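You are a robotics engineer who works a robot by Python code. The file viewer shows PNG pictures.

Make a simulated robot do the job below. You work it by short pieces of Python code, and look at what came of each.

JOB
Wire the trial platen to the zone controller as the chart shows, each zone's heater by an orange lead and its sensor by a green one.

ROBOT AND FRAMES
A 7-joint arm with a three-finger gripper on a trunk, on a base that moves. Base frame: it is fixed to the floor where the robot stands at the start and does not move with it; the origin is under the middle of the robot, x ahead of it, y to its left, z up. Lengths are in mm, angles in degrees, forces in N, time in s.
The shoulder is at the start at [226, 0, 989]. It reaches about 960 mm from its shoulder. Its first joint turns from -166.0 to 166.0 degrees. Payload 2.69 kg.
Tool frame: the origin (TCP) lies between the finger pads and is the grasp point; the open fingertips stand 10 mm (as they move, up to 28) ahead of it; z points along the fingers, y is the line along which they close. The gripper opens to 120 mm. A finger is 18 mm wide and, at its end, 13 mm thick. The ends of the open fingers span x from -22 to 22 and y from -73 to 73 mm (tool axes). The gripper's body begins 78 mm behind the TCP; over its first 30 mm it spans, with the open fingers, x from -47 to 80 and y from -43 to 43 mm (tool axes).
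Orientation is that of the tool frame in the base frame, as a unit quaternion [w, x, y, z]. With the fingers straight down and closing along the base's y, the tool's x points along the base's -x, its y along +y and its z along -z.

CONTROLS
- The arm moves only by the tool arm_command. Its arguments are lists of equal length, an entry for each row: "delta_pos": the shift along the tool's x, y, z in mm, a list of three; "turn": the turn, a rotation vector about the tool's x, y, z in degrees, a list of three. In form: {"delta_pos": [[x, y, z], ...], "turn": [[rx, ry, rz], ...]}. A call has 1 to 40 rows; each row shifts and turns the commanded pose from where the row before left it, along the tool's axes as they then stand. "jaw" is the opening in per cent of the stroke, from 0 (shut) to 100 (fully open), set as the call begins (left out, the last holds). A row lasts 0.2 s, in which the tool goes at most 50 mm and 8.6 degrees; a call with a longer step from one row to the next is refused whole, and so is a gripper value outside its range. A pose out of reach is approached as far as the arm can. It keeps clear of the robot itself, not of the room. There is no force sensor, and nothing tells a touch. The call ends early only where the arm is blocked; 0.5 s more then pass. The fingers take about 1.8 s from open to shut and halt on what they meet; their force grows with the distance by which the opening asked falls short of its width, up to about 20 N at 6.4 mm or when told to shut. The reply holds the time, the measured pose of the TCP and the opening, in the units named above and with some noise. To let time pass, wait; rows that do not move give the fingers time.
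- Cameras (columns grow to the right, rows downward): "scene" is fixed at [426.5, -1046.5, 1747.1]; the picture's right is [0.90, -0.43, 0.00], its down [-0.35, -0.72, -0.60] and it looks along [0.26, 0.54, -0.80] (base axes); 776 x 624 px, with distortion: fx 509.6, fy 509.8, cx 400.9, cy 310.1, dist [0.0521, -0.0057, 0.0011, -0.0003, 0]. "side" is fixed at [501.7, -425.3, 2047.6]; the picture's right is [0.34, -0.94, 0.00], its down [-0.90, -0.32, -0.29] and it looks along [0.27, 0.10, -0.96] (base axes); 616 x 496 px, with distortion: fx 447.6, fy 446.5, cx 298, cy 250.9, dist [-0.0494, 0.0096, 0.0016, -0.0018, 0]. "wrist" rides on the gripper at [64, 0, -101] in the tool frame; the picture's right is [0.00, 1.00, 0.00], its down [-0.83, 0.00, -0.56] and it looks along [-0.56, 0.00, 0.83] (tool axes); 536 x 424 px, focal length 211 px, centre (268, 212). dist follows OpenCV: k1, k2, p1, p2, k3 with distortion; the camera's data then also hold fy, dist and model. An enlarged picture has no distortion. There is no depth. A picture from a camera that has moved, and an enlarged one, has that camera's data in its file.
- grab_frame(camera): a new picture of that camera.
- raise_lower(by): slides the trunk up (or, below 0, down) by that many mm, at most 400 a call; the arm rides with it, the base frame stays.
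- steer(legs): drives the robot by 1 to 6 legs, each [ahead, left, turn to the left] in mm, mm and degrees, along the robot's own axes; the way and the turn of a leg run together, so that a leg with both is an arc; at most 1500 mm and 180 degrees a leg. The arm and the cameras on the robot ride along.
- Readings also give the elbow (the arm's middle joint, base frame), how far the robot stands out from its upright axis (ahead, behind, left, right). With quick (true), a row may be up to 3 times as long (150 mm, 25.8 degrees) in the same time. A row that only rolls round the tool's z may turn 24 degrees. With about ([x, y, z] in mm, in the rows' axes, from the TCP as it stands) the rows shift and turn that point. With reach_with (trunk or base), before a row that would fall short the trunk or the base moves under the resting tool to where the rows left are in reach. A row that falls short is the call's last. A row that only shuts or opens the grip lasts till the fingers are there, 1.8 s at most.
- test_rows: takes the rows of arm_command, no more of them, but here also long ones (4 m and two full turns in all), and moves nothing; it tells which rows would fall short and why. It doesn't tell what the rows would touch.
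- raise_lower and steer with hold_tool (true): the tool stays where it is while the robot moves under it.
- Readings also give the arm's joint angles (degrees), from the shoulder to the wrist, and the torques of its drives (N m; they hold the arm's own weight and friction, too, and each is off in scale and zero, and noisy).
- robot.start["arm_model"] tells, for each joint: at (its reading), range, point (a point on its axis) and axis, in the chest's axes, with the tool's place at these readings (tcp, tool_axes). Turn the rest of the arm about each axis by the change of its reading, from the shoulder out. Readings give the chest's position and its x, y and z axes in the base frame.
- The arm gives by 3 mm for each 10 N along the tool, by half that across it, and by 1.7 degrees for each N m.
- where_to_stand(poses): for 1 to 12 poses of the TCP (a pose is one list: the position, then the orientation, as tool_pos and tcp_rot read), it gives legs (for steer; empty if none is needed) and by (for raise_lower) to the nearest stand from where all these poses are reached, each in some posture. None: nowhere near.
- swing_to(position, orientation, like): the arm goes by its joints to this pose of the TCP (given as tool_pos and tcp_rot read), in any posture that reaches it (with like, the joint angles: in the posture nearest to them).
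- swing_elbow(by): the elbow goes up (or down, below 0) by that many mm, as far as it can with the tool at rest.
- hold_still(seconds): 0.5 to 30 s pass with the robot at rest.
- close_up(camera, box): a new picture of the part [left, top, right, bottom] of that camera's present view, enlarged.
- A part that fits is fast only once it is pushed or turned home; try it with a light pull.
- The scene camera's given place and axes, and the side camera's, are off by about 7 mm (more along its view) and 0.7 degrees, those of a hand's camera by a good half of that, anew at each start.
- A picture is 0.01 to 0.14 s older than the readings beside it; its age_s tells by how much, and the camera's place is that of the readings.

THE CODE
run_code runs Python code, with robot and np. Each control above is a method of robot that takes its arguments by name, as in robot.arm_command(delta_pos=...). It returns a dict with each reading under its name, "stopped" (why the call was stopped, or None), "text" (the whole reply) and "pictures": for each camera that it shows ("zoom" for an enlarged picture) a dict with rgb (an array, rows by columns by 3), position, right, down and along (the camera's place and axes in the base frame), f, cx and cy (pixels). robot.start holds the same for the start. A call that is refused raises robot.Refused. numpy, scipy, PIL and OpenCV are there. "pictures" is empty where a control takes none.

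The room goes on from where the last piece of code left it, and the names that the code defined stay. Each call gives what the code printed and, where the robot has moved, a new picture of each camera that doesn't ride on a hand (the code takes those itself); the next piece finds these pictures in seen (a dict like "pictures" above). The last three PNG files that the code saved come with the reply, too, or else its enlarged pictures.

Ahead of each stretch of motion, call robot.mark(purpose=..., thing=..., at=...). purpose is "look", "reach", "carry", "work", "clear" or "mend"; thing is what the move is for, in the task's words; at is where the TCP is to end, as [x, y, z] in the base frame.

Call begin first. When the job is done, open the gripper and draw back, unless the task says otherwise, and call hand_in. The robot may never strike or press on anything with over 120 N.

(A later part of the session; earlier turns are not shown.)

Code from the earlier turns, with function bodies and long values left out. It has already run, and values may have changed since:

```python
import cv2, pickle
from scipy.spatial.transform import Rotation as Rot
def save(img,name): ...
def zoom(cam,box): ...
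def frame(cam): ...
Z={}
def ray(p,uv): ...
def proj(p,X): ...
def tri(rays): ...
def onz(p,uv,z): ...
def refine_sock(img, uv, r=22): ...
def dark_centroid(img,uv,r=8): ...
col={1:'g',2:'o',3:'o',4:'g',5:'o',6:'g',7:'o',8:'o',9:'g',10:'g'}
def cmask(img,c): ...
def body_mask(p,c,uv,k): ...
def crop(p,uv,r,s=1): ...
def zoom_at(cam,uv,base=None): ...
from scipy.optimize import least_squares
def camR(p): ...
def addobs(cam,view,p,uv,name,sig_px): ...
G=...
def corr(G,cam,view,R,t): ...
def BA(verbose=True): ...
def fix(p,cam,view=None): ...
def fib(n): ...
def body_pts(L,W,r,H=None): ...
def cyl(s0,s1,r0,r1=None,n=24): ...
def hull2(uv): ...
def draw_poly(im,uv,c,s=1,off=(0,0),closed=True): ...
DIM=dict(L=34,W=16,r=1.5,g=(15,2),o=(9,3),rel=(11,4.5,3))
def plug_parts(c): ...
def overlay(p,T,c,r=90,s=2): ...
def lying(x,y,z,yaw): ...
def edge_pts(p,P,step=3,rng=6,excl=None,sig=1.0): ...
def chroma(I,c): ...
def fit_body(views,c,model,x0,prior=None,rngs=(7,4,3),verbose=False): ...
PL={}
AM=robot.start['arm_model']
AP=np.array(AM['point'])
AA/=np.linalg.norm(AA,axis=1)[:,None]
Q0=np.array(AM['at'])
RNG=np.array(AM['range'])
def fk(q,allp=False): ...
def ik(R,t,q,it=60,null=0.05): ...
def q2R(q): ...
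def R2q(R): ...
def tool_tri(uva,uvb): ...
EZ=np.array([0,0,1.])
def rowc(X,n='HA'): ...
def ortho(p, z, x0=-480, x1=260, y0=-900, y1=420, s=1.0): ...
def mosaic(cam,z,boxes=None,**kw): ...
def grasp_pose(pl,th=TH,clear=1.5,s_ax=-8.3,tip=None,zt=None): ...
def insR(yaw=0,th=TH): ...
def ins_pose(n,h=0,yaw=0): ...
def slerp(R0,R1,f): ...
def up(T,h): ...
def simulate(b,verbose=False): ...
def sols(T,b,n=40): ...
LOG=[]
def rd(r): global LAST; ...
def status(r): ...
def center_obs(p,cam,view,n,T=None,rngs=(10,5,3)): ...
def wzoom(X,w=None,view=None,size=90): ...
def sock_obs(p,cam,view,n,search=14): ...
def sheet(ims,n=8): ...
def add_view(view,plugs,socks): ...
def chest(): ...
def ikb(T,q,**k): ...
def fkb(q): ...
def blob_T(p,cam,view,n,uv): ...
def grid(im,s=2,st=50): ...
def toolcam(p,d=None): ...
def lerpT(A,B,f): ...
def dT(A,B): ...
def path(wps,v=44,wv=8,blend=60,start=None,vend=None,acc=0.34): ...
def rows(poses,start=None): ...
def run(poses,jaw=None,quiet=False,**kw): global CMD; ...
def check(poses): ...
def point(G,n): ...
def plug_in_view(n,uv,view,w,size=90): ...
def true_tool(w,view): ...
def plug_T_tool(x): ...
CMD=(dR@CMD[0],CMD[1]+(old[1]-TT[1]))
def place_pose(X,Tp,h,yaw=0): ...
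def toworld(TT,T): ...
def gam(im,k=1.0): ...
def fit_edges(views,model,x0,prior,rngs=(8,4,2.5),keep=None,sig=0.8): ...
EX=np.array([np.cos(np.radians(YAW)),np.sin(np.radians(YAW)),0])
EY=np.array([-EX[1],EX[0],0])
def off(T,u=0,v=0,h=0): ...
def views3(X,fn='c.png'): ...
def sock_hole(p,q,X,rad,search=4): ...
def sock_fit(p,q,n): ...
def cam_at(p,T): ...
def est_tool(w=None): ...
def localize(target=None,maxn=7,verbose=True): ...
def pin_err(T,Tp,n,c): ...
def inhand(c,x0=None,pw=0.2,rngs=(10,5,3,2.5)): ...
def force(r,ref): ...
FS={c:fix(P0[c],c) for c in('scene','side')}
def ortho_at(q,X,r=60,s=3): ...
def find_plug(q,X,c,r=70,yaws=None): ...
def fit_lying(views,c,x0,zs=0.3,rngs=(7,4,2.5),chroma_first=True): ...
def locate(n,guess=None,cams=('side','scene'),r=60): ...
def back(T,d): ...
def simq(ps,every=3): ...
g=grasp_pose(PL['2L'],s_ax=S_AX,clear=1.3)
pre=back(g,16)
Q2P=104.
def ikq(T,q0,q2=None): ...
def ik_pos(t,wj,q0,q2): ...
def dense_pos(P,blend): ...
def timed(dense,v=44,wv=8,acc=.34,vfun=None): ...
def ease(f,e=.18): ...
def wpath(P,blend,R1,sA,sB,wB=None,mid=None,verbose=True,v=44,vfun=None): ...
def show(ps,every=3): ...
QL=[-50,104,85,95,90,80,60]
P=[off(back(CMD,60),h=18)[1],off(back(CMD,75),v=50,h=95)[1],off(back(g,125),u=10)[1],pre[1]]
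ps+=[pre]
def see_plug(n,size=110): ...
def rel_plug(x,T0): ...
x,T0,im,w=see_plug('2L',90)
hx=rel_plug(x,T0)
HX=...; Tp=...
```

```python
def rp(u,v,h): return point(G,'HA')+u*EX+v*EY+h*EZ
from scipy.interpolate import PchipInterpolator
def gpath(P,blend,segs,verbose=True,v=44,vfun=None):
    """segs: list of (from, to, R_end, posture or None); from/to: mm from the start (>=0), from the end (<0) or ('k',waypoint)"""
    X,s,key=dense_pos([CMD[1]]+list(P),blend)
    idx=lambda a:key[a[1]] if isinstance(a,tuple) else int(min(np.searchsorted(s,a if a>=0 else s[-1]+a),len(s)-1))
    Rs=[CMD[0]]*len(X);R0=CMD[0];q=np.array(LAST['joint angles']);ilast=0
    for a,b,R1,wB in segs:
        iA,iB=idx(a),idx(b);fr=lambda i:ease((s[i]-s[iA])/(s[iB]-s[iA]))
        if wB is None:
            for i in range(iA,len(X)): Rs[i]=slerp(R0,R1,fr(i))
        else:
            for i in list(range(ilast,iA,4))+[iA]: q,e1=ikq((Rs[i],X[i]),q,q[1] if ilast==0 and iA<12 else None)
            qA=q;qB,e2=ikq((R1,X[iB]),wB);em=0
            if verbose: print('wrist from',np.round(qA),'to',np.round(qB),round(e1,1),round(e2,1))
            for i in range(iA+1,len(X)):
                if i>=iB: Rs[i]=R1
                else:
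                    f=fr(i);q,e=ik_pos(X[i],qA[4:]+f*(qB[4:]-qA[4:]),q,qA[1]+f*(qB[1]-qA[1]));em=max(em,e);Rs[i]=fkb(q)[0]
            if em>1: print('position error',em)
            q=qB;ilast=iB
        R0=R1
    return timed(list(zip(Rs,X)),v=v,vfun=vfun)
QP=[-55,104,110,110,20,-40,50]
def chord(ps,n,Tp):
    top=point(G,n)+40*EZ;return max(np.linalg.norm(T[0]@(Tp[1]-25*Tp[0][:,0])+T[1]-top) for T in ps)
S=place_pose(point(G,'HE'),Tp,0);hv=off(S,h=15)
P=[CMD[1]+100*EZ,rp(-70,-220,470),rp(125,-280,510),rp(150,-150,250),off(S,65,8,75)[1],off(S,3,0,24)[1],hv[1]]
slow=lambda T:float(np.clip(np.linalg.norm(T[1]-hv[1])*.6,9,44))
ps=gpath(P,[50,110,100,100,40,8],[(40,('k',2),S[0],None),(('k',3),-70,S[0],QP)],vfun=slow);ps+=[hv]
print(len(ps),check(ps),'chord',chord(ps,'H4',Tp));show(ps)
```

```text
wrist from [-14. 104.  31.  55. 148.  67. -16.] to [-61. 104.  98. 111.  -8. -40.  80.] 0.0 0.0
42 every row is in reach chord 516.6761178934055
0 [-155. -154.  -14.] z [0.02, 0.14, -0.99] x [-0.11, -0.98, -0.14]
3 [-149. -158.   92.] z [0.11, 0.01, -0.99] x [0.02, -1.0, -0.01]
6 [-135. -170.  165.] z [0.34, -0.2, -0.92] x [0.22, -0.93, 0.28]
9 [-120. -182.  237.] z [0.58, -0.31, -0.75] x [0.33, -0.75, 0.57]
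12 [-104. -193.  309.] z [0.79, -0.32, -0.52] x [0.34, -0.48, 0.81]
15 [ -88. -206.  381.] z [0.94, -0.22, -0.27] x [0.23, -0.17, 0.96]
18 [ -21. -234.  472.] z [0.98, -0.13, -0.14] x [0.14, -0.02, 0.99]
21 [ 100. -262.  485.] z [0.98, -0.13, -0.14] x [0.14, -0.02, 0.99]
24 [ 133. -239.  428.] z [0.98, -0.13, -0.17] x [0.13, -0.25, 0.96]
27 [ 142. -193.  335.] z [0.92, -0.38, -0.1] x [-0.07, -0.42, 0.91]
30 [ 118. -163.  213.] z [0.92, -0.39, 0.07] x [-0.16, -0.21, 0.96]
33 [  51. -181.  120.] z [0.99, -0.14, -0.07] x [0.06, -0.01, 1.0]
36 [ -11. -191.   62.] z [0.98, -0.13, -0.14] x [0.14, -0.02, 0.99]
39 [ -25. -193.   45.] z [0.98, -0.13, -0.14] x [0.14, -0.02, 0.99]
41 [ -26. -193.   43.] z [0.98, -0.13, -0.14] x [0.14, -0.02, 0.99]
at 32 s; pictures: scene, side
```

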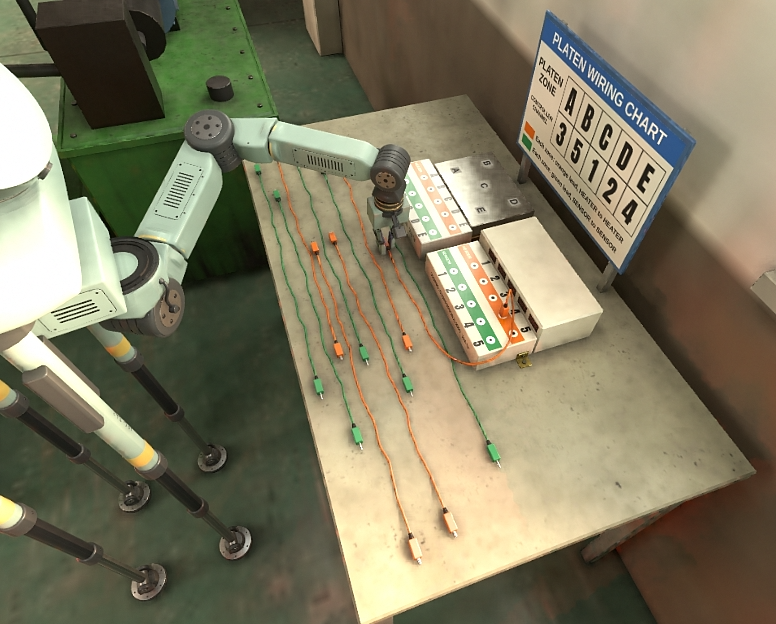

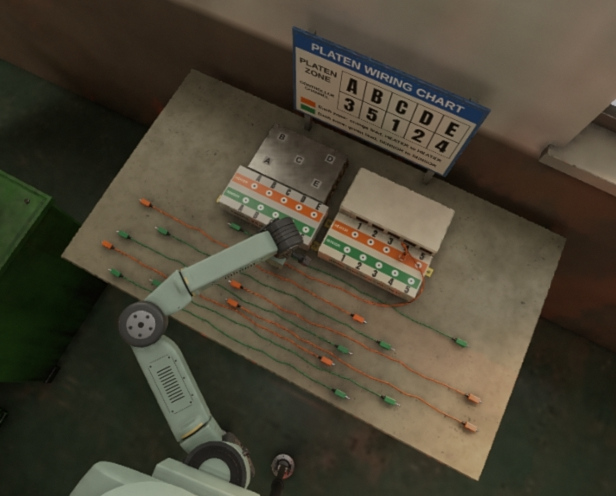

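```python
P=[CMD[1]+100*EZ,rp(-80,-180,480),rp(115,-245,505)]
ps=gpath(P,[50,130],[(40,('k',2),S[0],None)]);print(len(ps),check(ps),'chord',chord(ps,'H4',Tp))
robot.mark(purpose='carry',thing='orange lead to platen zone E heater socket, laid behind the sockets',at=S[1].tolist())
r=run(ps)
save(sheet([zoom('scene',[380,0,700,400])['rgb'],gam(zoom('side',[200,80,480,320])['rgb'])]),'a.png')
```

```text
24 every row is in reach chord 543.7501573311209
t 37.1 pos [1050.8, -373.4, 1382.7] w 14.4 q [-22, 117, 56, 45, 121, 55, -21] elbow [576, -237, 1172] chest z 989.7 stop None
   meas-cmd [-1.7  0.6 -0.1] rot(tool) [0.17, -0.03, -0.14]
at 37 s; pictures: scene, side, a.png
```

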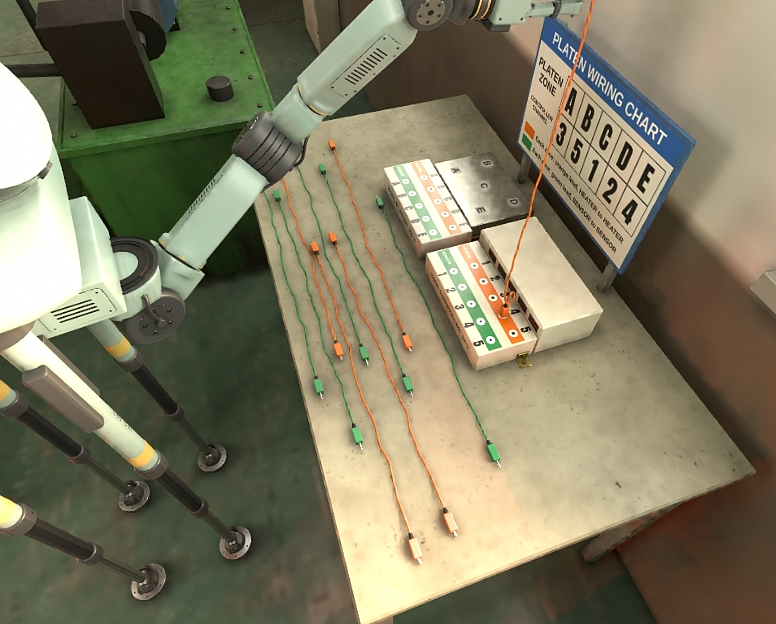

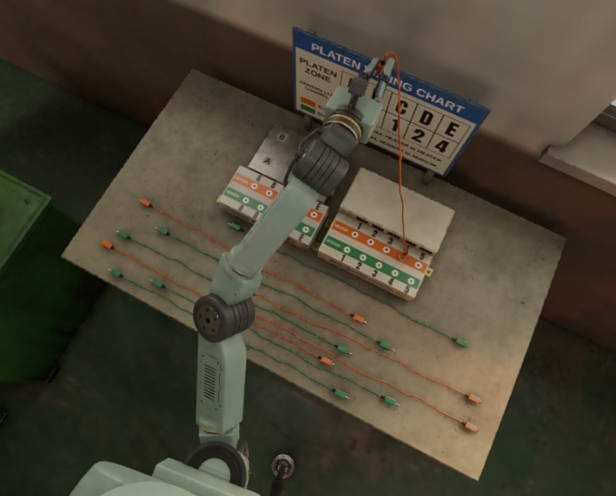

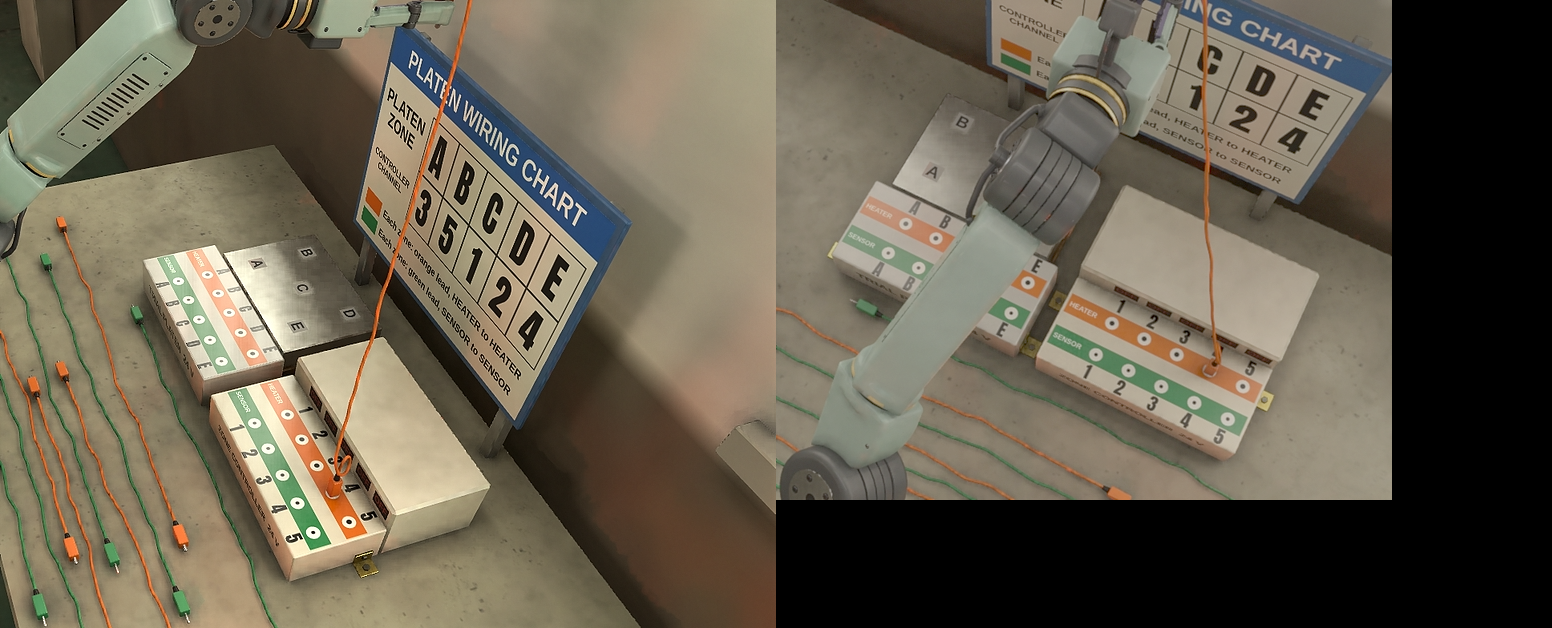

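```python
HX2,Tp2,im2,p=inhand('o',HX,pw=3);w=frame('wrist');save(sheet([im2,cv2.resize(w['rgb'],None,fx=1.4,fy=1.4)]),'a.png')
def seated(n,c,cams=('scene','side'),r=60,s=3):
    ims=[]
    for cam in cams:
        X=point(G,n)+15*EZ;q=fix(zoom_at(cam,proj(FS[cam],X)[0]),cam);Rp=np.stack([-EZ,np.cross(-EX,-EZ),-EX],1)
        ims.append(overlay(q,(Rp,X),c,r,s))
    return ims
save(sheet(seated('H4','o',r=130,s=2.5)),'b.png')
```

```text
in hand [-1.52, -0.1, 1.06, -0.02, 1.12, 0.35] 0.26 50
at 38 s; pictures: a.png, b.png
```

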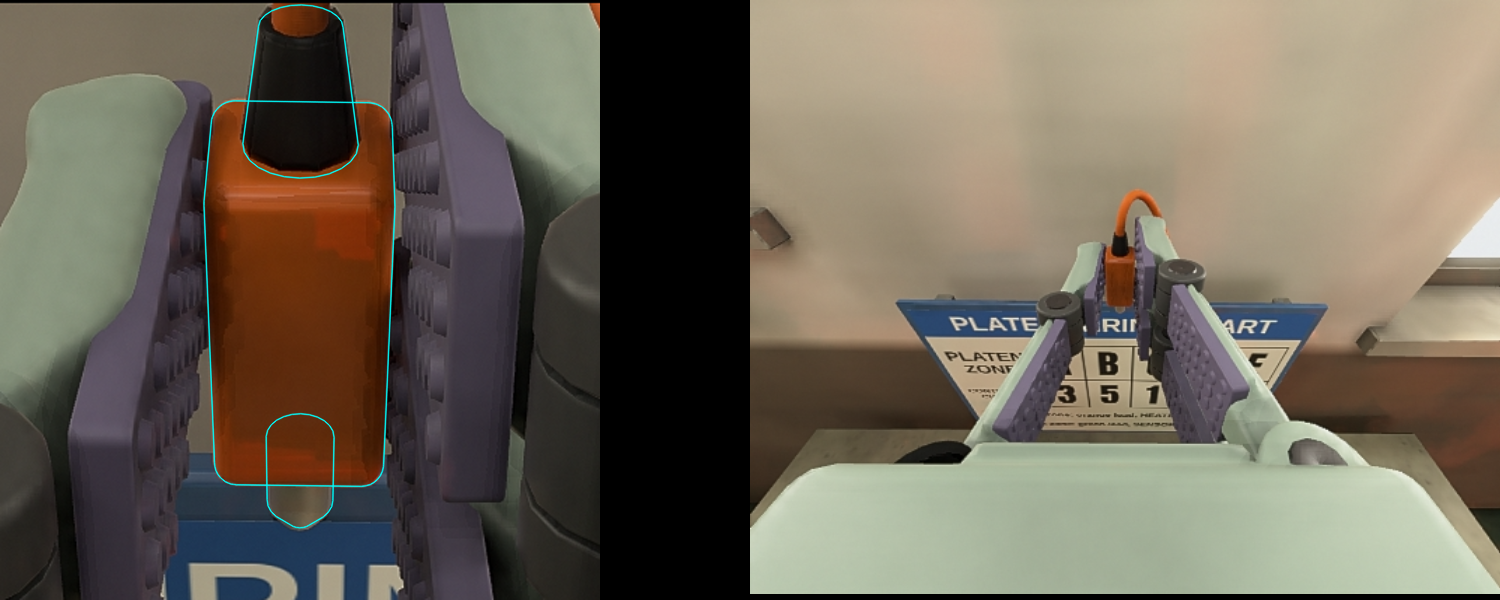

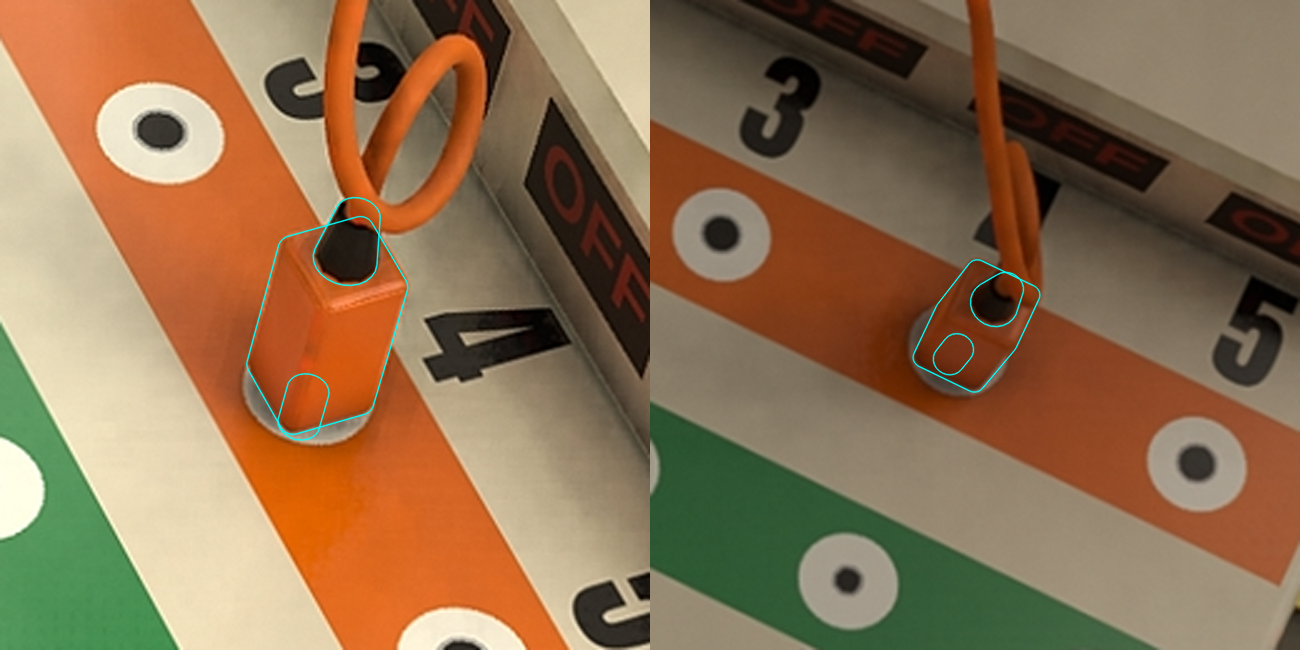

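```python
P=[rp(160,-250,390),rp(165,-150,235),off(S,70,8,78)[1],off(S,3,0,24)[1],hv[1]]
ps=gpath(P,[70,90,40,8],[(20,-70,S[0],QP)],vfun=slow);ps+=[hv]
print(len(ps),check(ps),'chord',chord(ps,'H4',Tp))
r=run(ps)
def hover_look(n,c,HX,pw=0.4):
    TT,obs,ims,w=localize(n);hx,Tp,im,p=inhand(c,HX,pw=pw)
    tip,face=pin_err(TT,plug_T_tool(HX),n,c);tip2,face2=pin_err(TT,Tp,n,c)
    print('tip (grasp fit)',np.round(tip,2).tolist(),'tip (new fit)',np.round(tip2,2).tolist(),'tool-cmd',np.round(TT[1]-CMD[1],1))
    X=point(G,n)+20*EZ;a=fix(zoom_at('scene',proj(FS['scene'],X)[0]),'scene');b=fix(zoom_at('side',proj(FS['side'],X)[0]),'side')
    Tw=toworld(TT,Tp)
    save(np.vstack([sheet([im,gam(overlay(b,Tw,c,60,5))[:600,:600],crop(a,proj(a,X)[0],200,1.5)]),np.pad(np.hstack([w['rgb'],gam(b['rgb'])[:424]]),((0,0),(0,1800-536-b['rgb'].shape[1]),(0,0)))]),'a.png')
    return TT,hx,b
TT,hx,b=hover_look('HE','o',HX)
```

```text
wrist from [-25. 117.  63.  48. 117.  51. -25.] to [-61. 104.  99. 111.  -7. -40.  79.] 0.0 0.0
20 every row is in reach chord 533.2972941714622
t 41.0 pos [1066.9, -294.7, 1075.4] w 13.9 q [-44, 72, 55, 84, 135, 28, -10] elbow [548, -103, 892] chest z 987.2 stop stopped in row 11: the arm was blocked; the commanded pose is now the measured one
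   meas-cmd [146.7   8.2 154.5] rot(tool) [-9.63, 11.89, 7.73]
t: 41.0
tool_pos: [1066.9, -294.7, 1075.4]
tcp_rot: [0.069, 0.669, -0.151, 0.724]
gripper_width: 13.9
joint angles: [-44.1, 71.6, 55.2, 84.0, 135.0, 28.4, -9.7]
joint torques: [-0.19, 16.01, -10.2, 4.65, 0.03, -2.14, 0.0]
elbow: [547.8, -103.4, 892.1]
joints allow a turn about the tool's z of: [240.0, -230.0]
trunk travel left (down, up): [-564.0, 49.0]
robot x, y, heading: [49.1, -322.7, -0.4]
stands out: [1050.0, 306.0, 306.0, 306.0]
chest position: [174.2, -321.4, 987.2]
chest axes: [[1.0, -0.0061, -0.0002], [0.0061, 1.0, -0.0001], [0.0002, 0.0001, 1.0]]
stopped in row 11: the arm was blocked; the commanded pose is now the measured one
Traceback (most recent call last):
  File "code44", line 5, in <module>
    r=run(ps)
  File "code22", line 39, in run
    if r['stopped'] or np.linalg.norm(np.array(r['tool_pos'])-CMD[1])>8: print(r['text']);raise RuntimeError('move fell short')
                                                                                          ^^^^^^^^^^^^^^^^^^^^^^^^^^^^^^^^^^^^^
RuntimeError: move fell short
at 41 s; pictures: scene, side
```

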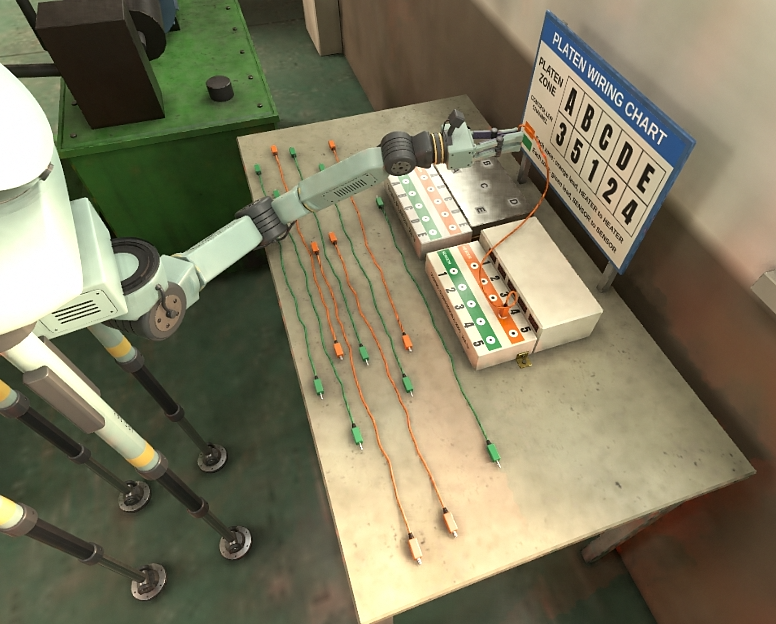

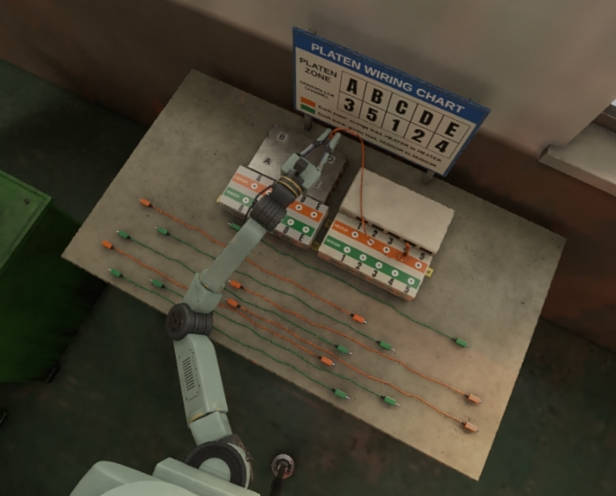

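```python
CMD=(q2R(LAST['tcp_rot']),np.array(LAST['tool_pos'],float))
for cam,k in(('scene','sc_ct'),('side','sd_ct')):
    p=zoom(cam,[410,210,610,380] if cam=='scene' else [312,205,442,310])
    for n in('S5','H5','S1'):
        o=sock_fit(p,fix(p,cam),n);print(cam,n,None if o is None else np.round(o[1]-point(G,n),2))
    Z['t_'+cam]=p
save(sheet([Z['t_scene']['rgb'],gam(Z['t_side']['rgb'])]),'a.png')
a=zoom('scene',[200,140,360,270]);b=zoom('side',[120,240,290,380]);save(sheet([a['rgb'],gam(b['rgb'])]),'b.png')
HX2,Tp2,im2,p=inhand('o',HX,pw=.4);save(im2,'c.png')
for n in('9L','10L','7L','5L'): locate(n,cams=('scene',),r=36)
```

```text
scene S5 [-0.  0. -0.]
scene H5 [-0.  0. -0.]
scene S1 [-0.   0.1  0. ]
side S5 [ 0.   0.1 -0. ]
side H5 [-0.   0.1 -0. ]
side S1 [-0.1  0.1 -0. ]
in hand [-1.4, -0.1, 0.96, -0.03, -0.07, 0.52] 0.22 48
9L score 0.94 [621.7, 54.8, 824.6, 82.3] row [-370.2  121.1] 0.13 42
10L score 1.29 [608.4, 172.9, 824.6, 82.2] row [-399.5  236.2] 0.23 62
7L score 1.28 [641.3, -174.1, 824.6, 81.9] row [-319.5 -103. ] 0.23 74
5L score 1.3 [692.8, -162.5, 824.6, 83.2] row [-270.1  -84.6] 0.27 69
at 41 s; pictures: a.png, b.png, c.png
```

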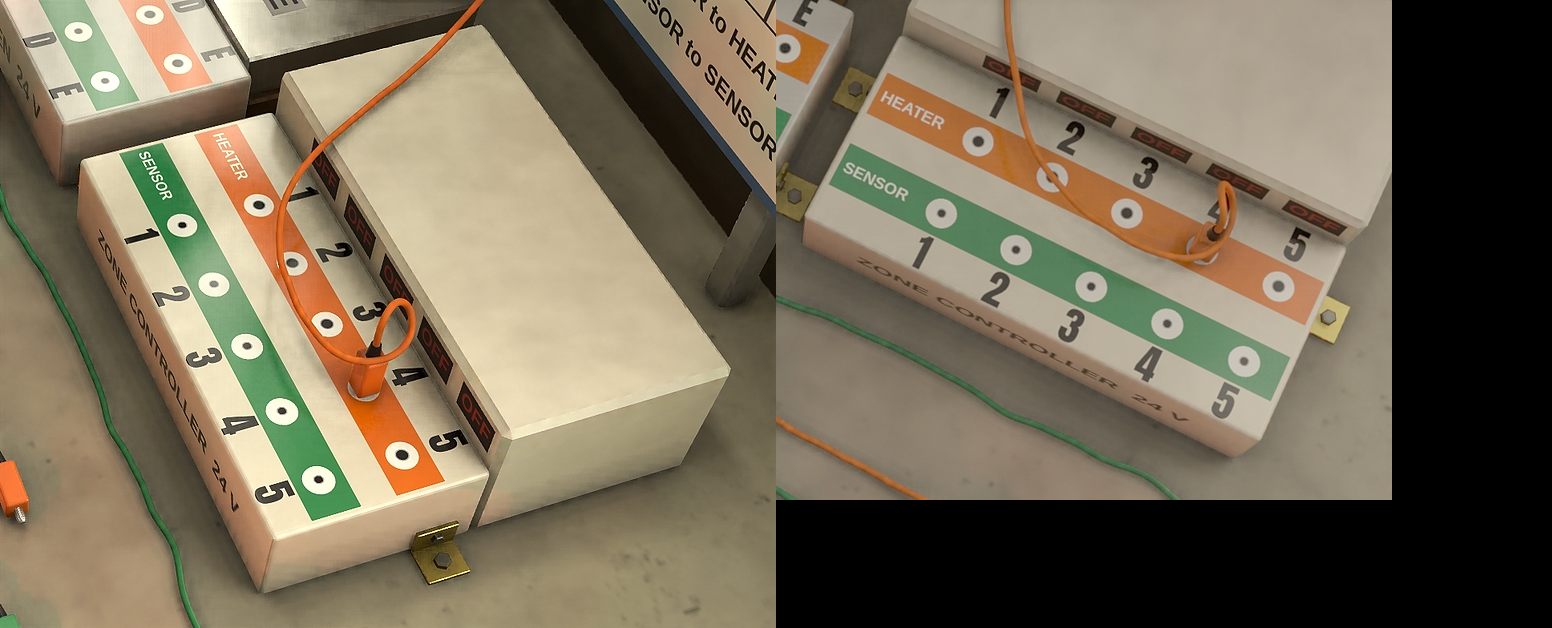

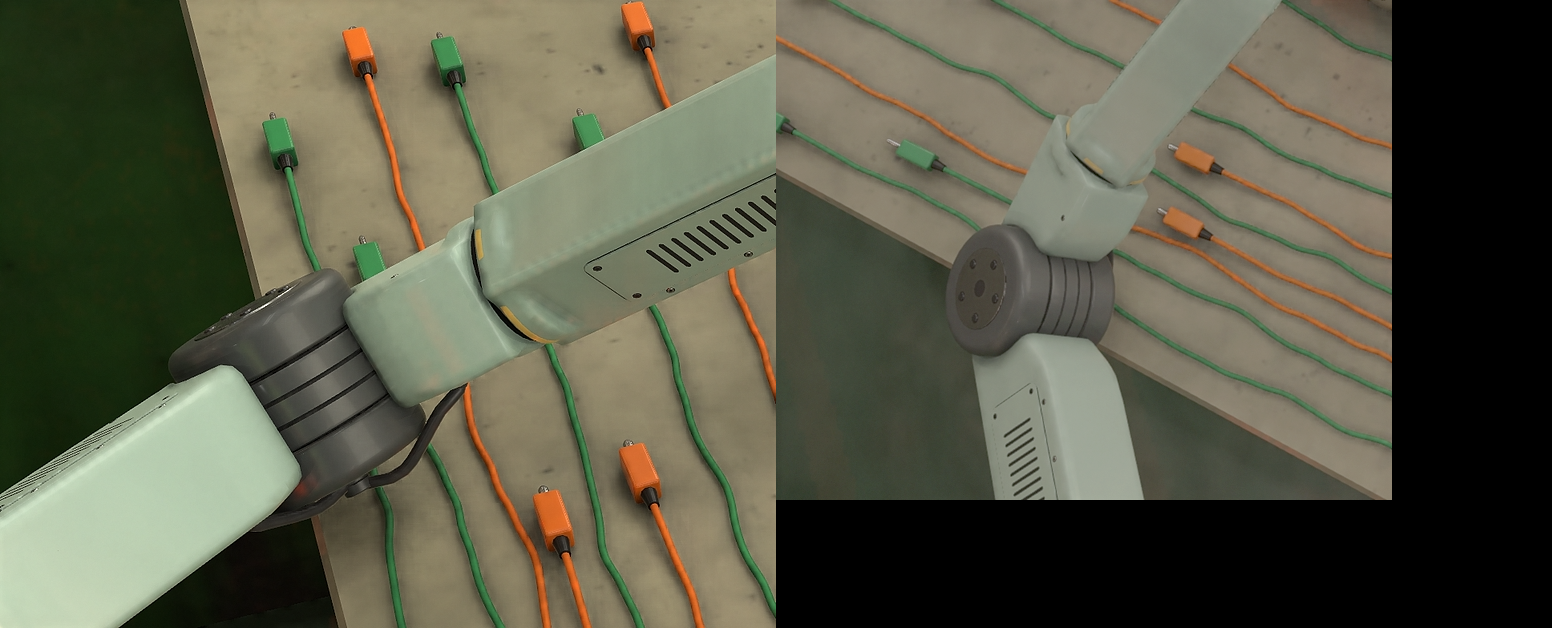

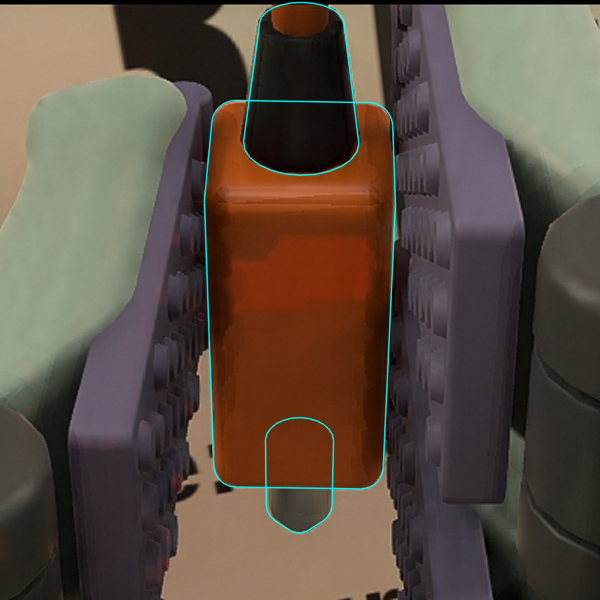

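```python
ps5=ps
print(robot.test_rows(delta_pos=[[0,0,-10]],turn=[[0,0,0]]))
for i,l in enumerate(LOG): print(i,l['t'],np.round(l['joint angles']).astype(int).tolist(),'cmd' in l,end=' | ')
def with_state(i,fn):
    global CMD,LAST
    s=(CMD,LAST);CMD=LOG[i]['cmd'];LAST=LOG[i]
    try: return fn()
    finally: CMD,LAST=s
ix=lambda t:[i for i,l in enumerate(LOG) if l['t']==t and 'cmd' in l][-1]
MOV=[]
def m2():
    e=LOG[ix(18.0)]['cmd'];return path([up(CMD,70),(slerp(CMD[0],e[0],.92),e[1]+EZ*70),e],blend=[50,55])+[e]
def m3():
    e=LOG[ix(29.8)]['cmd'];return wpath([off(back(CMD,60),h=18)[1],off(back(CMD,75),v=50,h=95)[1],off(back(e,109),u=10)[1],e[1]],[30,50,60],e[0],45,45,QL,verbose=False)+[e]
def m4(): return gpath([CMD[1]+100*EZ,rp(-80,-180,480),rp(115,-245,505)],[50,130],[(40,('k',2),S[0],None)])
for t0,t1,fn in((13.7,18.0,m2),(24.0,29.8,m3),(31.8,37.1,m4)):
    MOV.append((LOG[ix(t0)]['cmd'],np.array(LOG[ix(t0)]['joint angles']),with_state(ix(t0),fn),np.array(LOG[ix(t1)]['joint angles'])))
d=[np.linalg.norm(T[1]-CMD[1]) for T in ps5];k=int(np.argmin(d));print('row',k,d[k])
MOV.append((LOG[ix(37.1)]['cmd'],np.array(LOG[ix(37.1)]['joint angles']),ps5[:k]+[CMD],np.array(LAST['joint angles'])))
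def simik(T0,q,ps,k=0.02,pw=3,marg=0.,sub=2,wl=0.,home=0.,lam=5.):
    C,c=chest();q=np.array(q,float);mid=RNG.mean(1);half=(RNG[:,1]-RNG[:,0])/2;out=[];A=T0
    for B in ps:
        for j in range(1,sub+1):
            T=lerpT(A,B,j/sub);R,t=C.T@T[0],C.T@(T[1]-c)
            for it in range(3):
                Rc,tc,pts,axs=fk(q,True);e=np.r_[t-tc,200*Rot.from_matrix(R@Rc.T).as_rotvec()];J=np.vstack([np.cross(axs,tc-pts).T,200*axs.T])
                u=(q-mid)/half;W=np.diag(1/(1+wl*u**8));Jp=W@J.T@np.linalg.inv(J@W@J.T+lam**2*np.eye(6))
                gq=-k*np.sign(u)*(np.clip(np.abs(u)-marg,0,1)/(1-marg))**pw+home*np.radians(Q0-q)
                dq=Jp@e+((np.eye(7)-Jp@J)@gq if it==0 else 0);dq*=min(1,.3/max(np.abs(dq).max(),1e-9));q=np.clip(q+np.degrees(dq),RNG[:,0],RNG[:,1])
        out.append(q.copy());A=B
    return np.array(out)
for kw in [dict(k=0),dict(k=.02,pw=1),dict(k=.05,pw=1),dict(k=.05,pw=3),dict(k=.15,pw=3),dict(k=.1,pw=1,marg=.7),dict(k=.3,pw=1,marg=.7),dict(k=.3,pw=2,marg=.6),dict(k=0,wl=10)]:
    print(kw,[np.round(simik(m[0],m[1],m[2],**kw)[-1][[1,4,5]]).astype(int).tolist() for m in MOV])
print('true',[np.round(m[3][[1,4,5]]).astype(int).tolist() for m in MOV])
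```

```text
{'stopped': None, 'text': 'every row is in reach', 'every row is in reach': '', 'pictures': {}}
0 3.1 [-90, 108, 49, 116, 52, 115, 138] False | 1 9.4 [40, 112, 101, 17, -112, -102, 38] False | 2 9.4 [40, 112, 101, 17, -112, -102, 38] False | 3 11.3 [28, 103, 97, 42, -108, -88, 27] True | 4 11.3 [28, 103, 97, 42, -108, -88, 27] False | 5 12.4 [28, 102, 99, 44, -109, -85, 26] True | 6 13.0 [28, 102, 99, 44, -108, -85, 27] True | 7 13.7 [28, 102, 99, 43, -108, -85, 27] True | 8 18.0 [-26, 105, 104, 117, -12, -78, 72] True | 9 20.6 [-25, 105, 105, 116, -12, -78, 71] True | 10 22.2 [-25, 104, 107, 116, -9, -78, 70] True | 11 23.1 [-25, 103, 107, 116, -8, -79, 70] True | 12 24.0 [-26, 104, 106, 116, -10, -78, 71] True | 13 29.8 [-55, 108, 90, 97, 78, 92, 54] True | 14 31.0 [-55, 107, 91, 97, 80, 91, 54] True | 15 31.8 [-54, 107, 92, 97, 79, 91, 54] True | 16 37.1 [-22, 117, 56, 45, 121, 55, -21] True | 17 41.0 [-44, 72, 55, 84, 135, 28, -10] True | row 8 11.836639687586535
{'k': 0} [[119, -18, -74], [121, 66, 80], [124, 105, 48], [71, 135, 29]]
{'k': 0.02, 'pw': 1} [[115, -16, -75], [119, 68, 82], [124, 106, 48], [70, 135, 29]]
{'k': 0.05, 'pw': 1} [[99, -9, -79], [117, 70, 84], [122, 110, 50], [70, 135, 30]]
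{'k': 0.05, 'pw': 3} [[108, -13, -77], [116, 71, 85], [122, 111, 50], [71, 135, 29]]
{'k': 0.15, 'pw': 3} [[93, -7, -80], [108, 78, 93], [119, 117, 53], [71, 135, 29]]
{'k': 0.1, 'pw': 1, 'marg': 0.7} [[104, -12, -78], [112, 75, 89], [117, 122, 55], [69, 135, 30]]
{'k': 0.3, 'pw': 1, 'marg': 0.7} [[96, -8, -80], [107, 80, 94], [115, 127, 57], [68, 135, 31]]
{'k': 0.3, 'pw': 2, 'marg': 0.6} [[96, -8, -80], [107, 80, 94], [115, 127, 57], [69, 135, 31]]
{'k': 0, 'wl': 10} [[119, -18, -74], [122, 65, 79], [120, 115, 52], [75, 136, 25]]
true [[105, -12, -78], [108, 78, 92], [117, 121, 55], [72, 135, 28]]
at 41 s; pictures: scene, side
```

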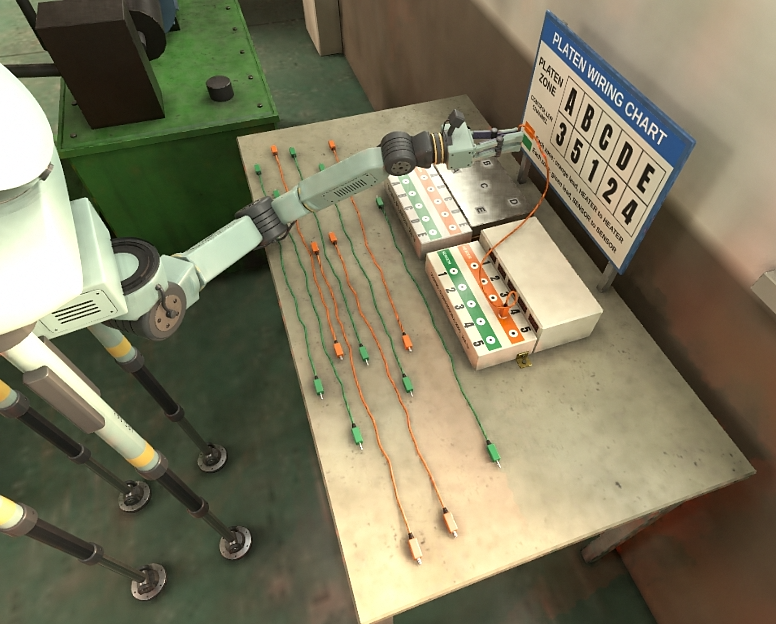

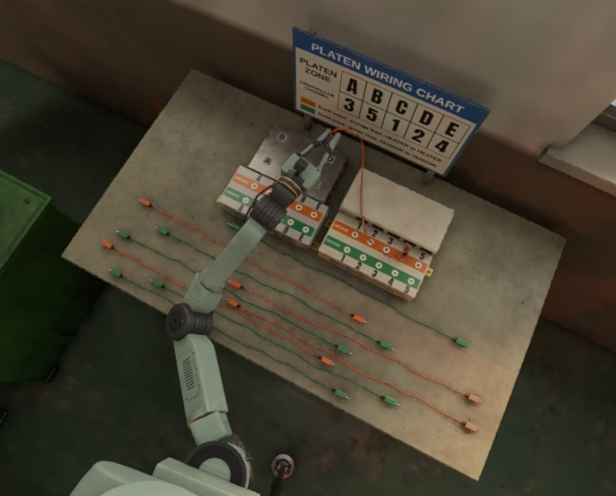

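```python
for n in('9L',): PL[n]=np.r_[G[n],G['zp'][0],83.4]
def predict(ps,q=None,T0=None,verbose=True):
    q=LAST['joint angles'] if q is None else q;res=[]
    for kw in(dict(k=.15,pw=1,marg=.72),dict(k=.04,pw=1,marg=.72),dict(k=.35,pw=1,marg=.68)):
        Q=simik(T0 or CMD,q,ps,**kw);F=[fkb(x) for x in Q]
        el=min(f[2][3][2] for f in F);err=max(np.linalg.norm(f[1]-T[1]) for f,T in zip(F,ps));mg=np.minimum(Q-RNG[:,0],RNG[:,1]-Q).min(0)
        st=np.abs(np.diff(np.vstack([q,Q]),axis=0)).max()
        res.append((el,err,mg.min(),st,Q))
        if verbose: print(f' elbow min {el:.0f} end {F[-1][2][3][2]:.0f} err {err:.1f} margin {mg.min():.0f}(j{mg.argmin()+1}) step {st:.0f} end q',np.round(Q[-1]).astype(int).tolist())
    return res
def yawR(R,a): return Rot.from_euler('z',a,degrees=True).as_matrix()@R
def swing_sim(q0,q1,n=10,sock=None):
    for f in np.linspace(0,1,n+1):
        R,t,pts=fkb(q0+f*(q1-q0));print(round(f,1),np.round(rowc(t)),np.round(R[:,2],2).tolist(),'x',np.round(R[:,0],2).tolist(),'elbow z',round(pts[3][2]),'chord',round(chord([(R,t)],sock,Tp)) if sock else '')
T1=(S[0],rp(-110,-340,400))
q1,e=ikq(T1,[-50,110,80,110,-50,-70,120],110);print(q1,e);swing_sim(np.array(LAST['joint angles']),q1,sock='H4')
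```

```text
[-47.5 110.   48.5 113.  -52.3 -80.1 118.3] 2.3882583259847008e-06
0.0 [ 118. -164.  197.] [0.95, -0.31, 0.06] x [-0.09, -0.1, 0.99] elbow z 893 chord 370
0.1 [  81. -222.  289.] [0.83, -0.48, 0.27] x [-0.31, 0.0, 0.95] elbow z 916 chord 371
0.2 [  32. -257.  377.] [0.69, -0.54, 0.48] x [-0.48, 0.15, 0.86] elbow z 941 chord 415
0.3 [ -17. -271.  454.] [0.56, -0.5, 0.65] x [-0.59, 0.3, 0.75] elbow z 965 chord 479
0.4 [ -57. -269.  512.] [0.5, -0.4, 0.77] x [-0.65, 0.42, 0.64] elbow z 989 chord 539
0.5 [ -80. -260.  549.] [0.53, -0.26, 0.81] x [-0.65, 0.49, 0.58] elbow z 1014 chord 581
0.6 [ -86. -255.  563.] [0.62, -0.16, 0.77] x [-0.62, 0.51, 0.6] elbow z 1038 chord 597
0.7 [ -82. -262.  553.] [0.76, -0.1, 0.64] x [-0.53, 0.48, 0.7] elbow z 1062 chord 583
0.8 [ -77. -281.  520.] [0.89, -0.09, 0.44] x [-0.37, 0.4, 0.84] elbow z 1086 chord 541
0.9 [ -84. -310.  467.] [0.98, -0.12, 0.17] x [-0.14, 0.24, 0.96] elbow z 1110 chord 477
1.0 [-110. -340.  400.] [0.98, -0.13, -0.14] x [0.14, -0.02, 0.99] elbow z 1132 chord 401
at 41 s; pictures: none, as the robot has not moved
```

```python
import time
def rodr(v):
    th=np.linalg.norm(v,axis=-1)[...,None,None]+1e-12;k=v/th[...,0]
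    K=np.zeros(v.shape[:-1]+(3,3));K[...,0,1]=-k[...,2];K[...,0,2]=k[...,1];K[...,1,0]=k[...,2];K[...,1,2]=-k[...,0];K[...,2,0]=-k[...,1];K[...,2,1]=k[...,0]
    return np.eye(3)+np.sin(th)*K+(1-np.cos(th))*K@K
def logR(R):
    w=np.stack([R[...,2,1]-R[...,1,2],R[...,0,2]-R[...,2,0],R[...,1,0]-R[...,0,1]],-1)/2;s=np.linalg.norm(w,axis=-1,keepdims=True)+1e-12
    return w/s*np.arctan2(s,(np.trace(R,axis1=-2,axis2=-1)[...,None]-1)/2)
KK=[np.array([[0,-a[2],a[1]],[a[2],0,-a[0]],[-a[1],a[0],0]]) for a in AA];KK2=[k@k for k in KK];TA=np.array(AM['tool_axes']).T;TP_=np.array(AM['tcp'])
def bfk(q,C,c):
    N=len(q);R=np.broadcast_to(C,(N,3,3));t=np.broadcast_to(c,(N,3));pts=np.empty((N,7,3));axs=np.empty((N,7,3));d=np.radians(q-Q0)
    for i in range(7):
        p=R@AP[i]+t;pts[:,i]=p;axs[:,i]=R@AA[i]
        R=R@(np.eye(3)+np.sin(d[:,i])[:,None,None]*KK[i]+(1-np.cos(d[:,i]))[:,None,None]*KK2[i]);t=p-R@AP[i]
    return R@TA,R@TP_+t,pts,axs
def bsim(q0,Rs,X,dt,k,marg=.72):
    C,c=chest();N=len(Rs);q=np.tile(np.array(q0,float),(N,1));mid=RNG.mean(1);half=(RNG[:,1]-RNG[:,0])/2;Q=[];E=[];PT=[]
    for j in range(Rs.shape[1]):
        for it in range(2):
            R,t,pts,axs=bfk(q,C,c);e=np.concatenate([X[j]-t,200*logR(Rs[:,j]@R.transpose(0,2,1))],1)
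            J=np.concatenate([np.cross(axs,t[:,None]-pts),200*axs],2).transpose(0,2,1);u=(q-mid)/half
            gq=-(2*k*dt[:,j])[:,None]*np.sign(u)*np.clip(np.abs(u)-marg,0,1)/(1-marg)*(it==0)
            y=np.linalg.solve(J@J.transpose(0,2,1)+25*np.eye(6),(e-(J@gq[...,None])[...,0])[...,None])
            dq=(J.transpose(0,2,1)@y)[...,0]+gq;dq*=np.minimum(1,.3/(np.abs(dq).max(1,keepdims=True)+1e-9));q=np.clip(q+np.degrees(dq),RNG[:,0],RNG[:,1])
        Q.append(q);E.append(np.linalg.norm(e,axis=1));PT.append(pts)
    return np.stack(Q,1),np.stack(E,1),np.stack(PT,1)
HAND=np.array([[-47,20,-90],[-47,-20,-90],[-47,0,-135],[-25,44,-78],[-25,-44,-78],[25,44,-78],[25,-44,-78],[82,15,-100],[82,-15,-100],[85,0,-125],[-22,33,-20],[22,33,-20],[9,-33,-20],[-9,-33,-20]],float)
STAND=[]   # sockets that hold a plug
def floor_h(P):
    """height of what is under points P (above the panel), with margins"""
    d=P-point(G,'HA');u=d@EX;v=d@EY;h=np.full(u.shape,-60.+18)
    h=np.where((u>-95)&(u<215)&(v>-545)&(v<80),3.,h);h=np.where((u>38)&(u<215)&(v>-545)&(v<-240),36.,h)
    for n in STAND:
        s=rowc(point(G,n));h=np.where((np.abs(u-s[0])<16)&(np.abs(v-s[1])<14),60.,h)
    h=np.where((u>235)&(v<40)&(v>-520),380.,h);h=np.where(u<-500,-300.,h)
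    return d[...,2]-h
def plan(P,blend,R1,sA,sB,fam=None,init=None,K=5,iters=25,N=70,maxup=.15,elb=1000,vfun=None,seed=0,free_end=False,q0=None,T0=None):
    """hand orientation along the position path P, chosen so that the arm's own solver keeps a good posture"""
    T0=T0 or CMD;q0=LAST['joint angles'] if q0 is None else q0
    Xd,s,key=dense_pos([T0[1]]+list(P),blend);s0,s1=sA,s[-1]-sB
    ss=np.unique(np.r_[np.linspace(0,s0,max(2,int(s0/25)+1)),np.linspace(s0,s1,44),np.linspace(s1,s[-1],max(2,int(sB/25)+1))])
    from scipy.interpolate import CubicSpline
    kn=np.linspace(0,1,K+2);rv=Rot.from_matrix(R1@T0[0].T).as_rotvec()
    def orient(par,sv):
        f=np.clip((sv-s0)/(s1-s0),0,1);fe=np.array([ease(x) for x in f]);Bm=CubicSpline(kn,np.eye(K+2),bc_type='natural')(fe)[:,1:-1]
        return rodr(np.einsum('sk,nkj->nsj',Bm,par.reshape(-1,K,3)))@(rodr(fe[:,None]*rv)@T0[0])
    X=np.stack([np.interp(ss,s,Xd[:,k]) for k in range(3)],1)
    def cost(par,info=False):
        Rs=orient(par,ss);ang=np.degrees(np.linalg.norm(logR(Rs[:,1:]@Rs[:,:-1].transpose(0,1,3,2)),axis=-1))
        dt=np.concatenate([np.zeros((len(par),1)),np.maximum(np.diff(ss)/44,ang/8)],1);c=dt.sum(1)*.3+ang.sum(1)*.03+.02*(ang**2).sum(1)/4
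        hp=np.einsum('nsij,pj->nspi',Rs,HAND)+X[None,:,None];cl=floor_h(hp).min(2);mid_=(ss>s0+10)&(ss<s1-10)
        c+=.5*np.clip(22-cl[:,mid_],0,None).max(1)+30*np.clip(Rs[:,:,2,2]-maxup,0,None).max(1)
        for k in(.06,.3):
            Q,E,PT=bsim(q0,Rs,X,dt,k);ez=PT[:,:,3,2];mg=np.minimum(Q-RNG[:,0],RNG[:,1]-Q);mg[...,1]+=8
            sp=(np.abs(np.diff(Q,axis=1)).max(2)/np.maximum(dt[:,1:],.15)).max(1)
            c+=.15*np.clip(min(elb,ez[0,0]-3)-ez.min(1),0,None)+.05*np.clip(elb+50-ez[:,-1],0,None)+.3*np.clip(14-mg.min((1,2)),0,None)+.5*np.clip(E.max(1)-4,0,None)+.15*np.clip(sp-18,0,None)
            c+=.3*np.clip(75-floor_h(PT[:,:,5]).min(1),0,None)
            if fam: c+=.5*np.clip(8-fam*Q[:,-1,5],0,None)+(fam*Q[:,-1,5]<0)*15
        return c
    rs=np.random.RandomState(seed);mu=np.zeros(3*K) if init is None else np.radians(np.array(init,float)).ravel();sg=np.full(3*K,.22);best=(cost(mu[None])[0],mu.copy())
    Ls=np.linalg.cholesky(np.exp(-.5*(np.subtract.outer(np.arange(K),np.arange(K))/1.2)**2)+1e-3*np.eye(K));Cv=np.kron(Ls@Ls.T,np.eye(3))*.2**2
    for it in range(iters):
        par=mu+rs.randn(N,3*K)@np.linalg.cholesky(Cv+1e-7*np.eye(3*K)).T;par[0]=best[1];c=cost(par);o=np.argsort(c)[:N//6]
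        if c[o[0]]<best[0]: best=(c[o[0]],par[o[0]].copy())
        d=par[o]-mu;Cv=.7*Cv+.3*d.T@d/len(o);mu=par[o].mean(0)
    cm=cost(mu[None])[0]
    if cm<best[0]+.3: best=(cm,mu)
    print('plan cost',round(best[0],1),'offsets',np.round(np.degrees(best[1])).reshape(K,3).astype(int).tolist())
    sv=np.unique(np.r_[s,np.linspace(s0,s1,120)]);Rs=orient(best[1][None],sv)[0];Xs=np.stack([np.interp(sv,s,Xd[:,k]) for k in range(3)],1)
    return timed(list(zip(Rs,Xs)),vfun=vfun)
STAND[:]=['H4']
P=[rp(50,-290,390),rp(20,-520,515),rp(40,-645,505)];R1=yawR(S[0],-28)
t0=time.time();ps=gpath(P,[120,70],[(0,-1,R1,None)]);print(len(ps),'chord',chord(ps,'H4',Tp),chord(ps[-1:],'H4',Tp));res=predict(ps);print(check(ps))
print([round(fkb(q)[2][3][2]) for q in res[0][4]])
P2=[rp(150,-540,400),rp(170,-400,250),rp(150,-250,140),off(S,70,0,78)[1],off(S,3,0,24)[1],hv[1]]
ps2=plan(P2,[70,80,60,40,8],S[0],0,50,fam=-1,init=[[0,0,-15],[0,0,-30],[0,0,-40],[0,0,-40],[0,0,-25]],vfun=slow,q0=res[0][4][-1],T0=ps[-1])
print(len(ps2),time.time()-t0);predict(ps2,res[0][4][-1],ps[-1]);show(ps2)
```

```text
17 chord 517.948845786534 517.948845786534
 elbow min 895 end 1166 err 0.0 margin 8(j2) step 7 end q [12, 116, 51, 42, 128, 57, -20]
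 elbow min 896 end 1170 err 0.0 margin 7(j2) step 7 end q [11, 117, 54, 42, 126, 56, -21]
 elbow min 894 end 1168 err 0.0 margin 7(j2) step 7 end q [12, 117, 52, 42, 128, 57, -21]
every row is in reach
[895, 904, 923, 948, 976, 1004, 1031, 1058, 1082, 1103, 1121, 1138, 1149, 1157, 1161, 1164, 1166]
plan cost 61.7 offsets [[-5, -28, -11], [-12, -37, -19], [-27, -22, -13], [-24, -6, -12], [-19, -9, -16]]
26 6.424920320510864
 elbow min 971 end 1059 err 0.1 margin 5(j2) step 27 end q [-65, 103, 103, 120, 2, -45, 73]
 elbow min 977 end 1122 err 0.1 margin 1(j2) step 27 end q [-62, 114, 111, 120, 6, -46, 57]
 elbow min 957 end 1006 err 0.0 margin 9(j2) step 36 end q [-67, 94, 97, 120, -2, -45, 86]
0 [  49. -637.  497.] z [0.8, -0.58, -0.13] x [0.11, -0.08, 0.99]
3 [ 112. -577.  437.] z [0.77, -0.62, 0.12] x [-0.18, -0.03, 0.98]
6 [ 154. -507.  365.] z [0.59, -0.68, 0.43] x [-0.48, 0.13, 0.87]
9 [ 165. -433.  286.] z [0.69, -0.55, 0.47] x [-0.3, 0.37, 0.88]
12 [ 164. -357.  219.] z [0.86, -0.48, 0.17] x [0.03, 0.37, 0.93]
15 [ 138. -254.  144.] z [0.88, -0.47, 0.12] x [0.01, 0.27, 0.96]
18 [  59. -202.  109.] z [0.97, -0.2, -0.1] x [0.1, 0.03, 0.99]
21 [ -11. -193.   62.] z [0.98, -0.13, -0.14] x [0.14, -0.02, 0.99]
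24 [ -25. -193.   45.] z [0.98, -0.13, -0.14] x [0.14, -0.02, 0.99]
25 [ -26. -193.   43.] z [0.98, -0.13, -0.14] x [0.14, -0.02, 0.99]
at 41 s; pictures: scene, side
```

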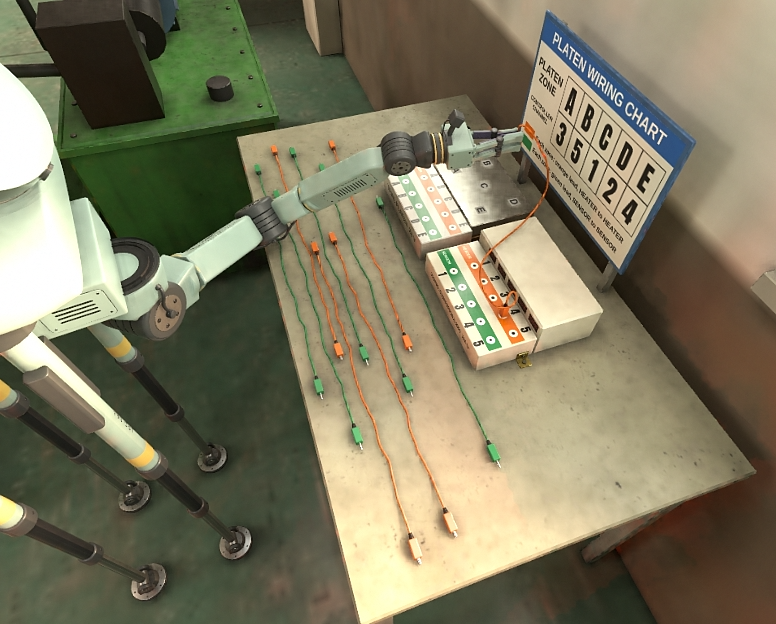

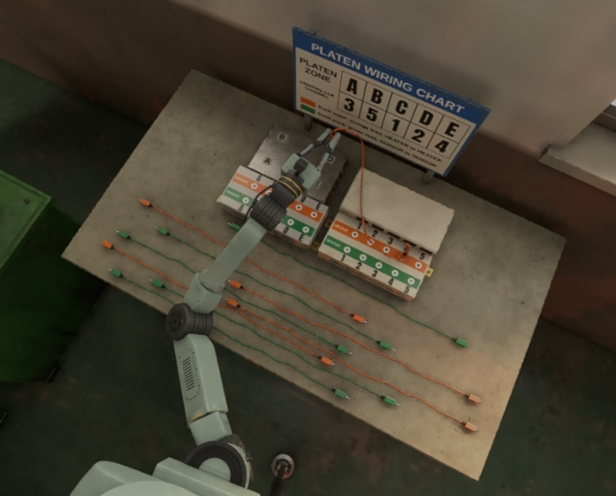

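```python
P=[rp(50,-290,390),rp(20,-520,520),rp(35,-655,512)];R1=yawR(S[0],-30)
ps=gpath(P,[120,70],[(0,-1,R1,None)]);print(len(ps),'chord',chord(ps,'H4',Tp));res=predict(ps);tx=check(ps);print(tx)
assert tx.startswith('every')
robot.mark(purpose='mend',thing='open the curl in the orange lead and lift the elbow clear of the table',at=P[-1].tolist())
r=run(ps)
save(sheet(seated('H4','o',r=200,s=1.6)),'b.png')
```

```text
17 chord 527.8295779249173
 elbow min 895 end 1171 err 0.0 margin 7(j2) step 7 end q [14, 117, 50, 39, 127, 57, -17]
 elbow min 896 end 1175 err 0.0 margin 6(j2) step 7 end q [13, 118, 54, 39, 124, 55, -18]
 elbow min 894 end 1172 err 0.0 margin 7(j2) step 7 end q [14, 117, 51, 39, 126, 56, -17]
every row is in reach
t 44.9 pos [917.5, -766.2, 1391.5] w 13.9 q [12, 119, 57, 40, 120, 54, -19] elbow [565, -415, 1182] chest z 987.5 stop None
   meas-cmd [0.2 3.  1.7] rot(tool) [0.18, -0.03, 0.01]
at 45 s; pictures: scene, side, b.png
```

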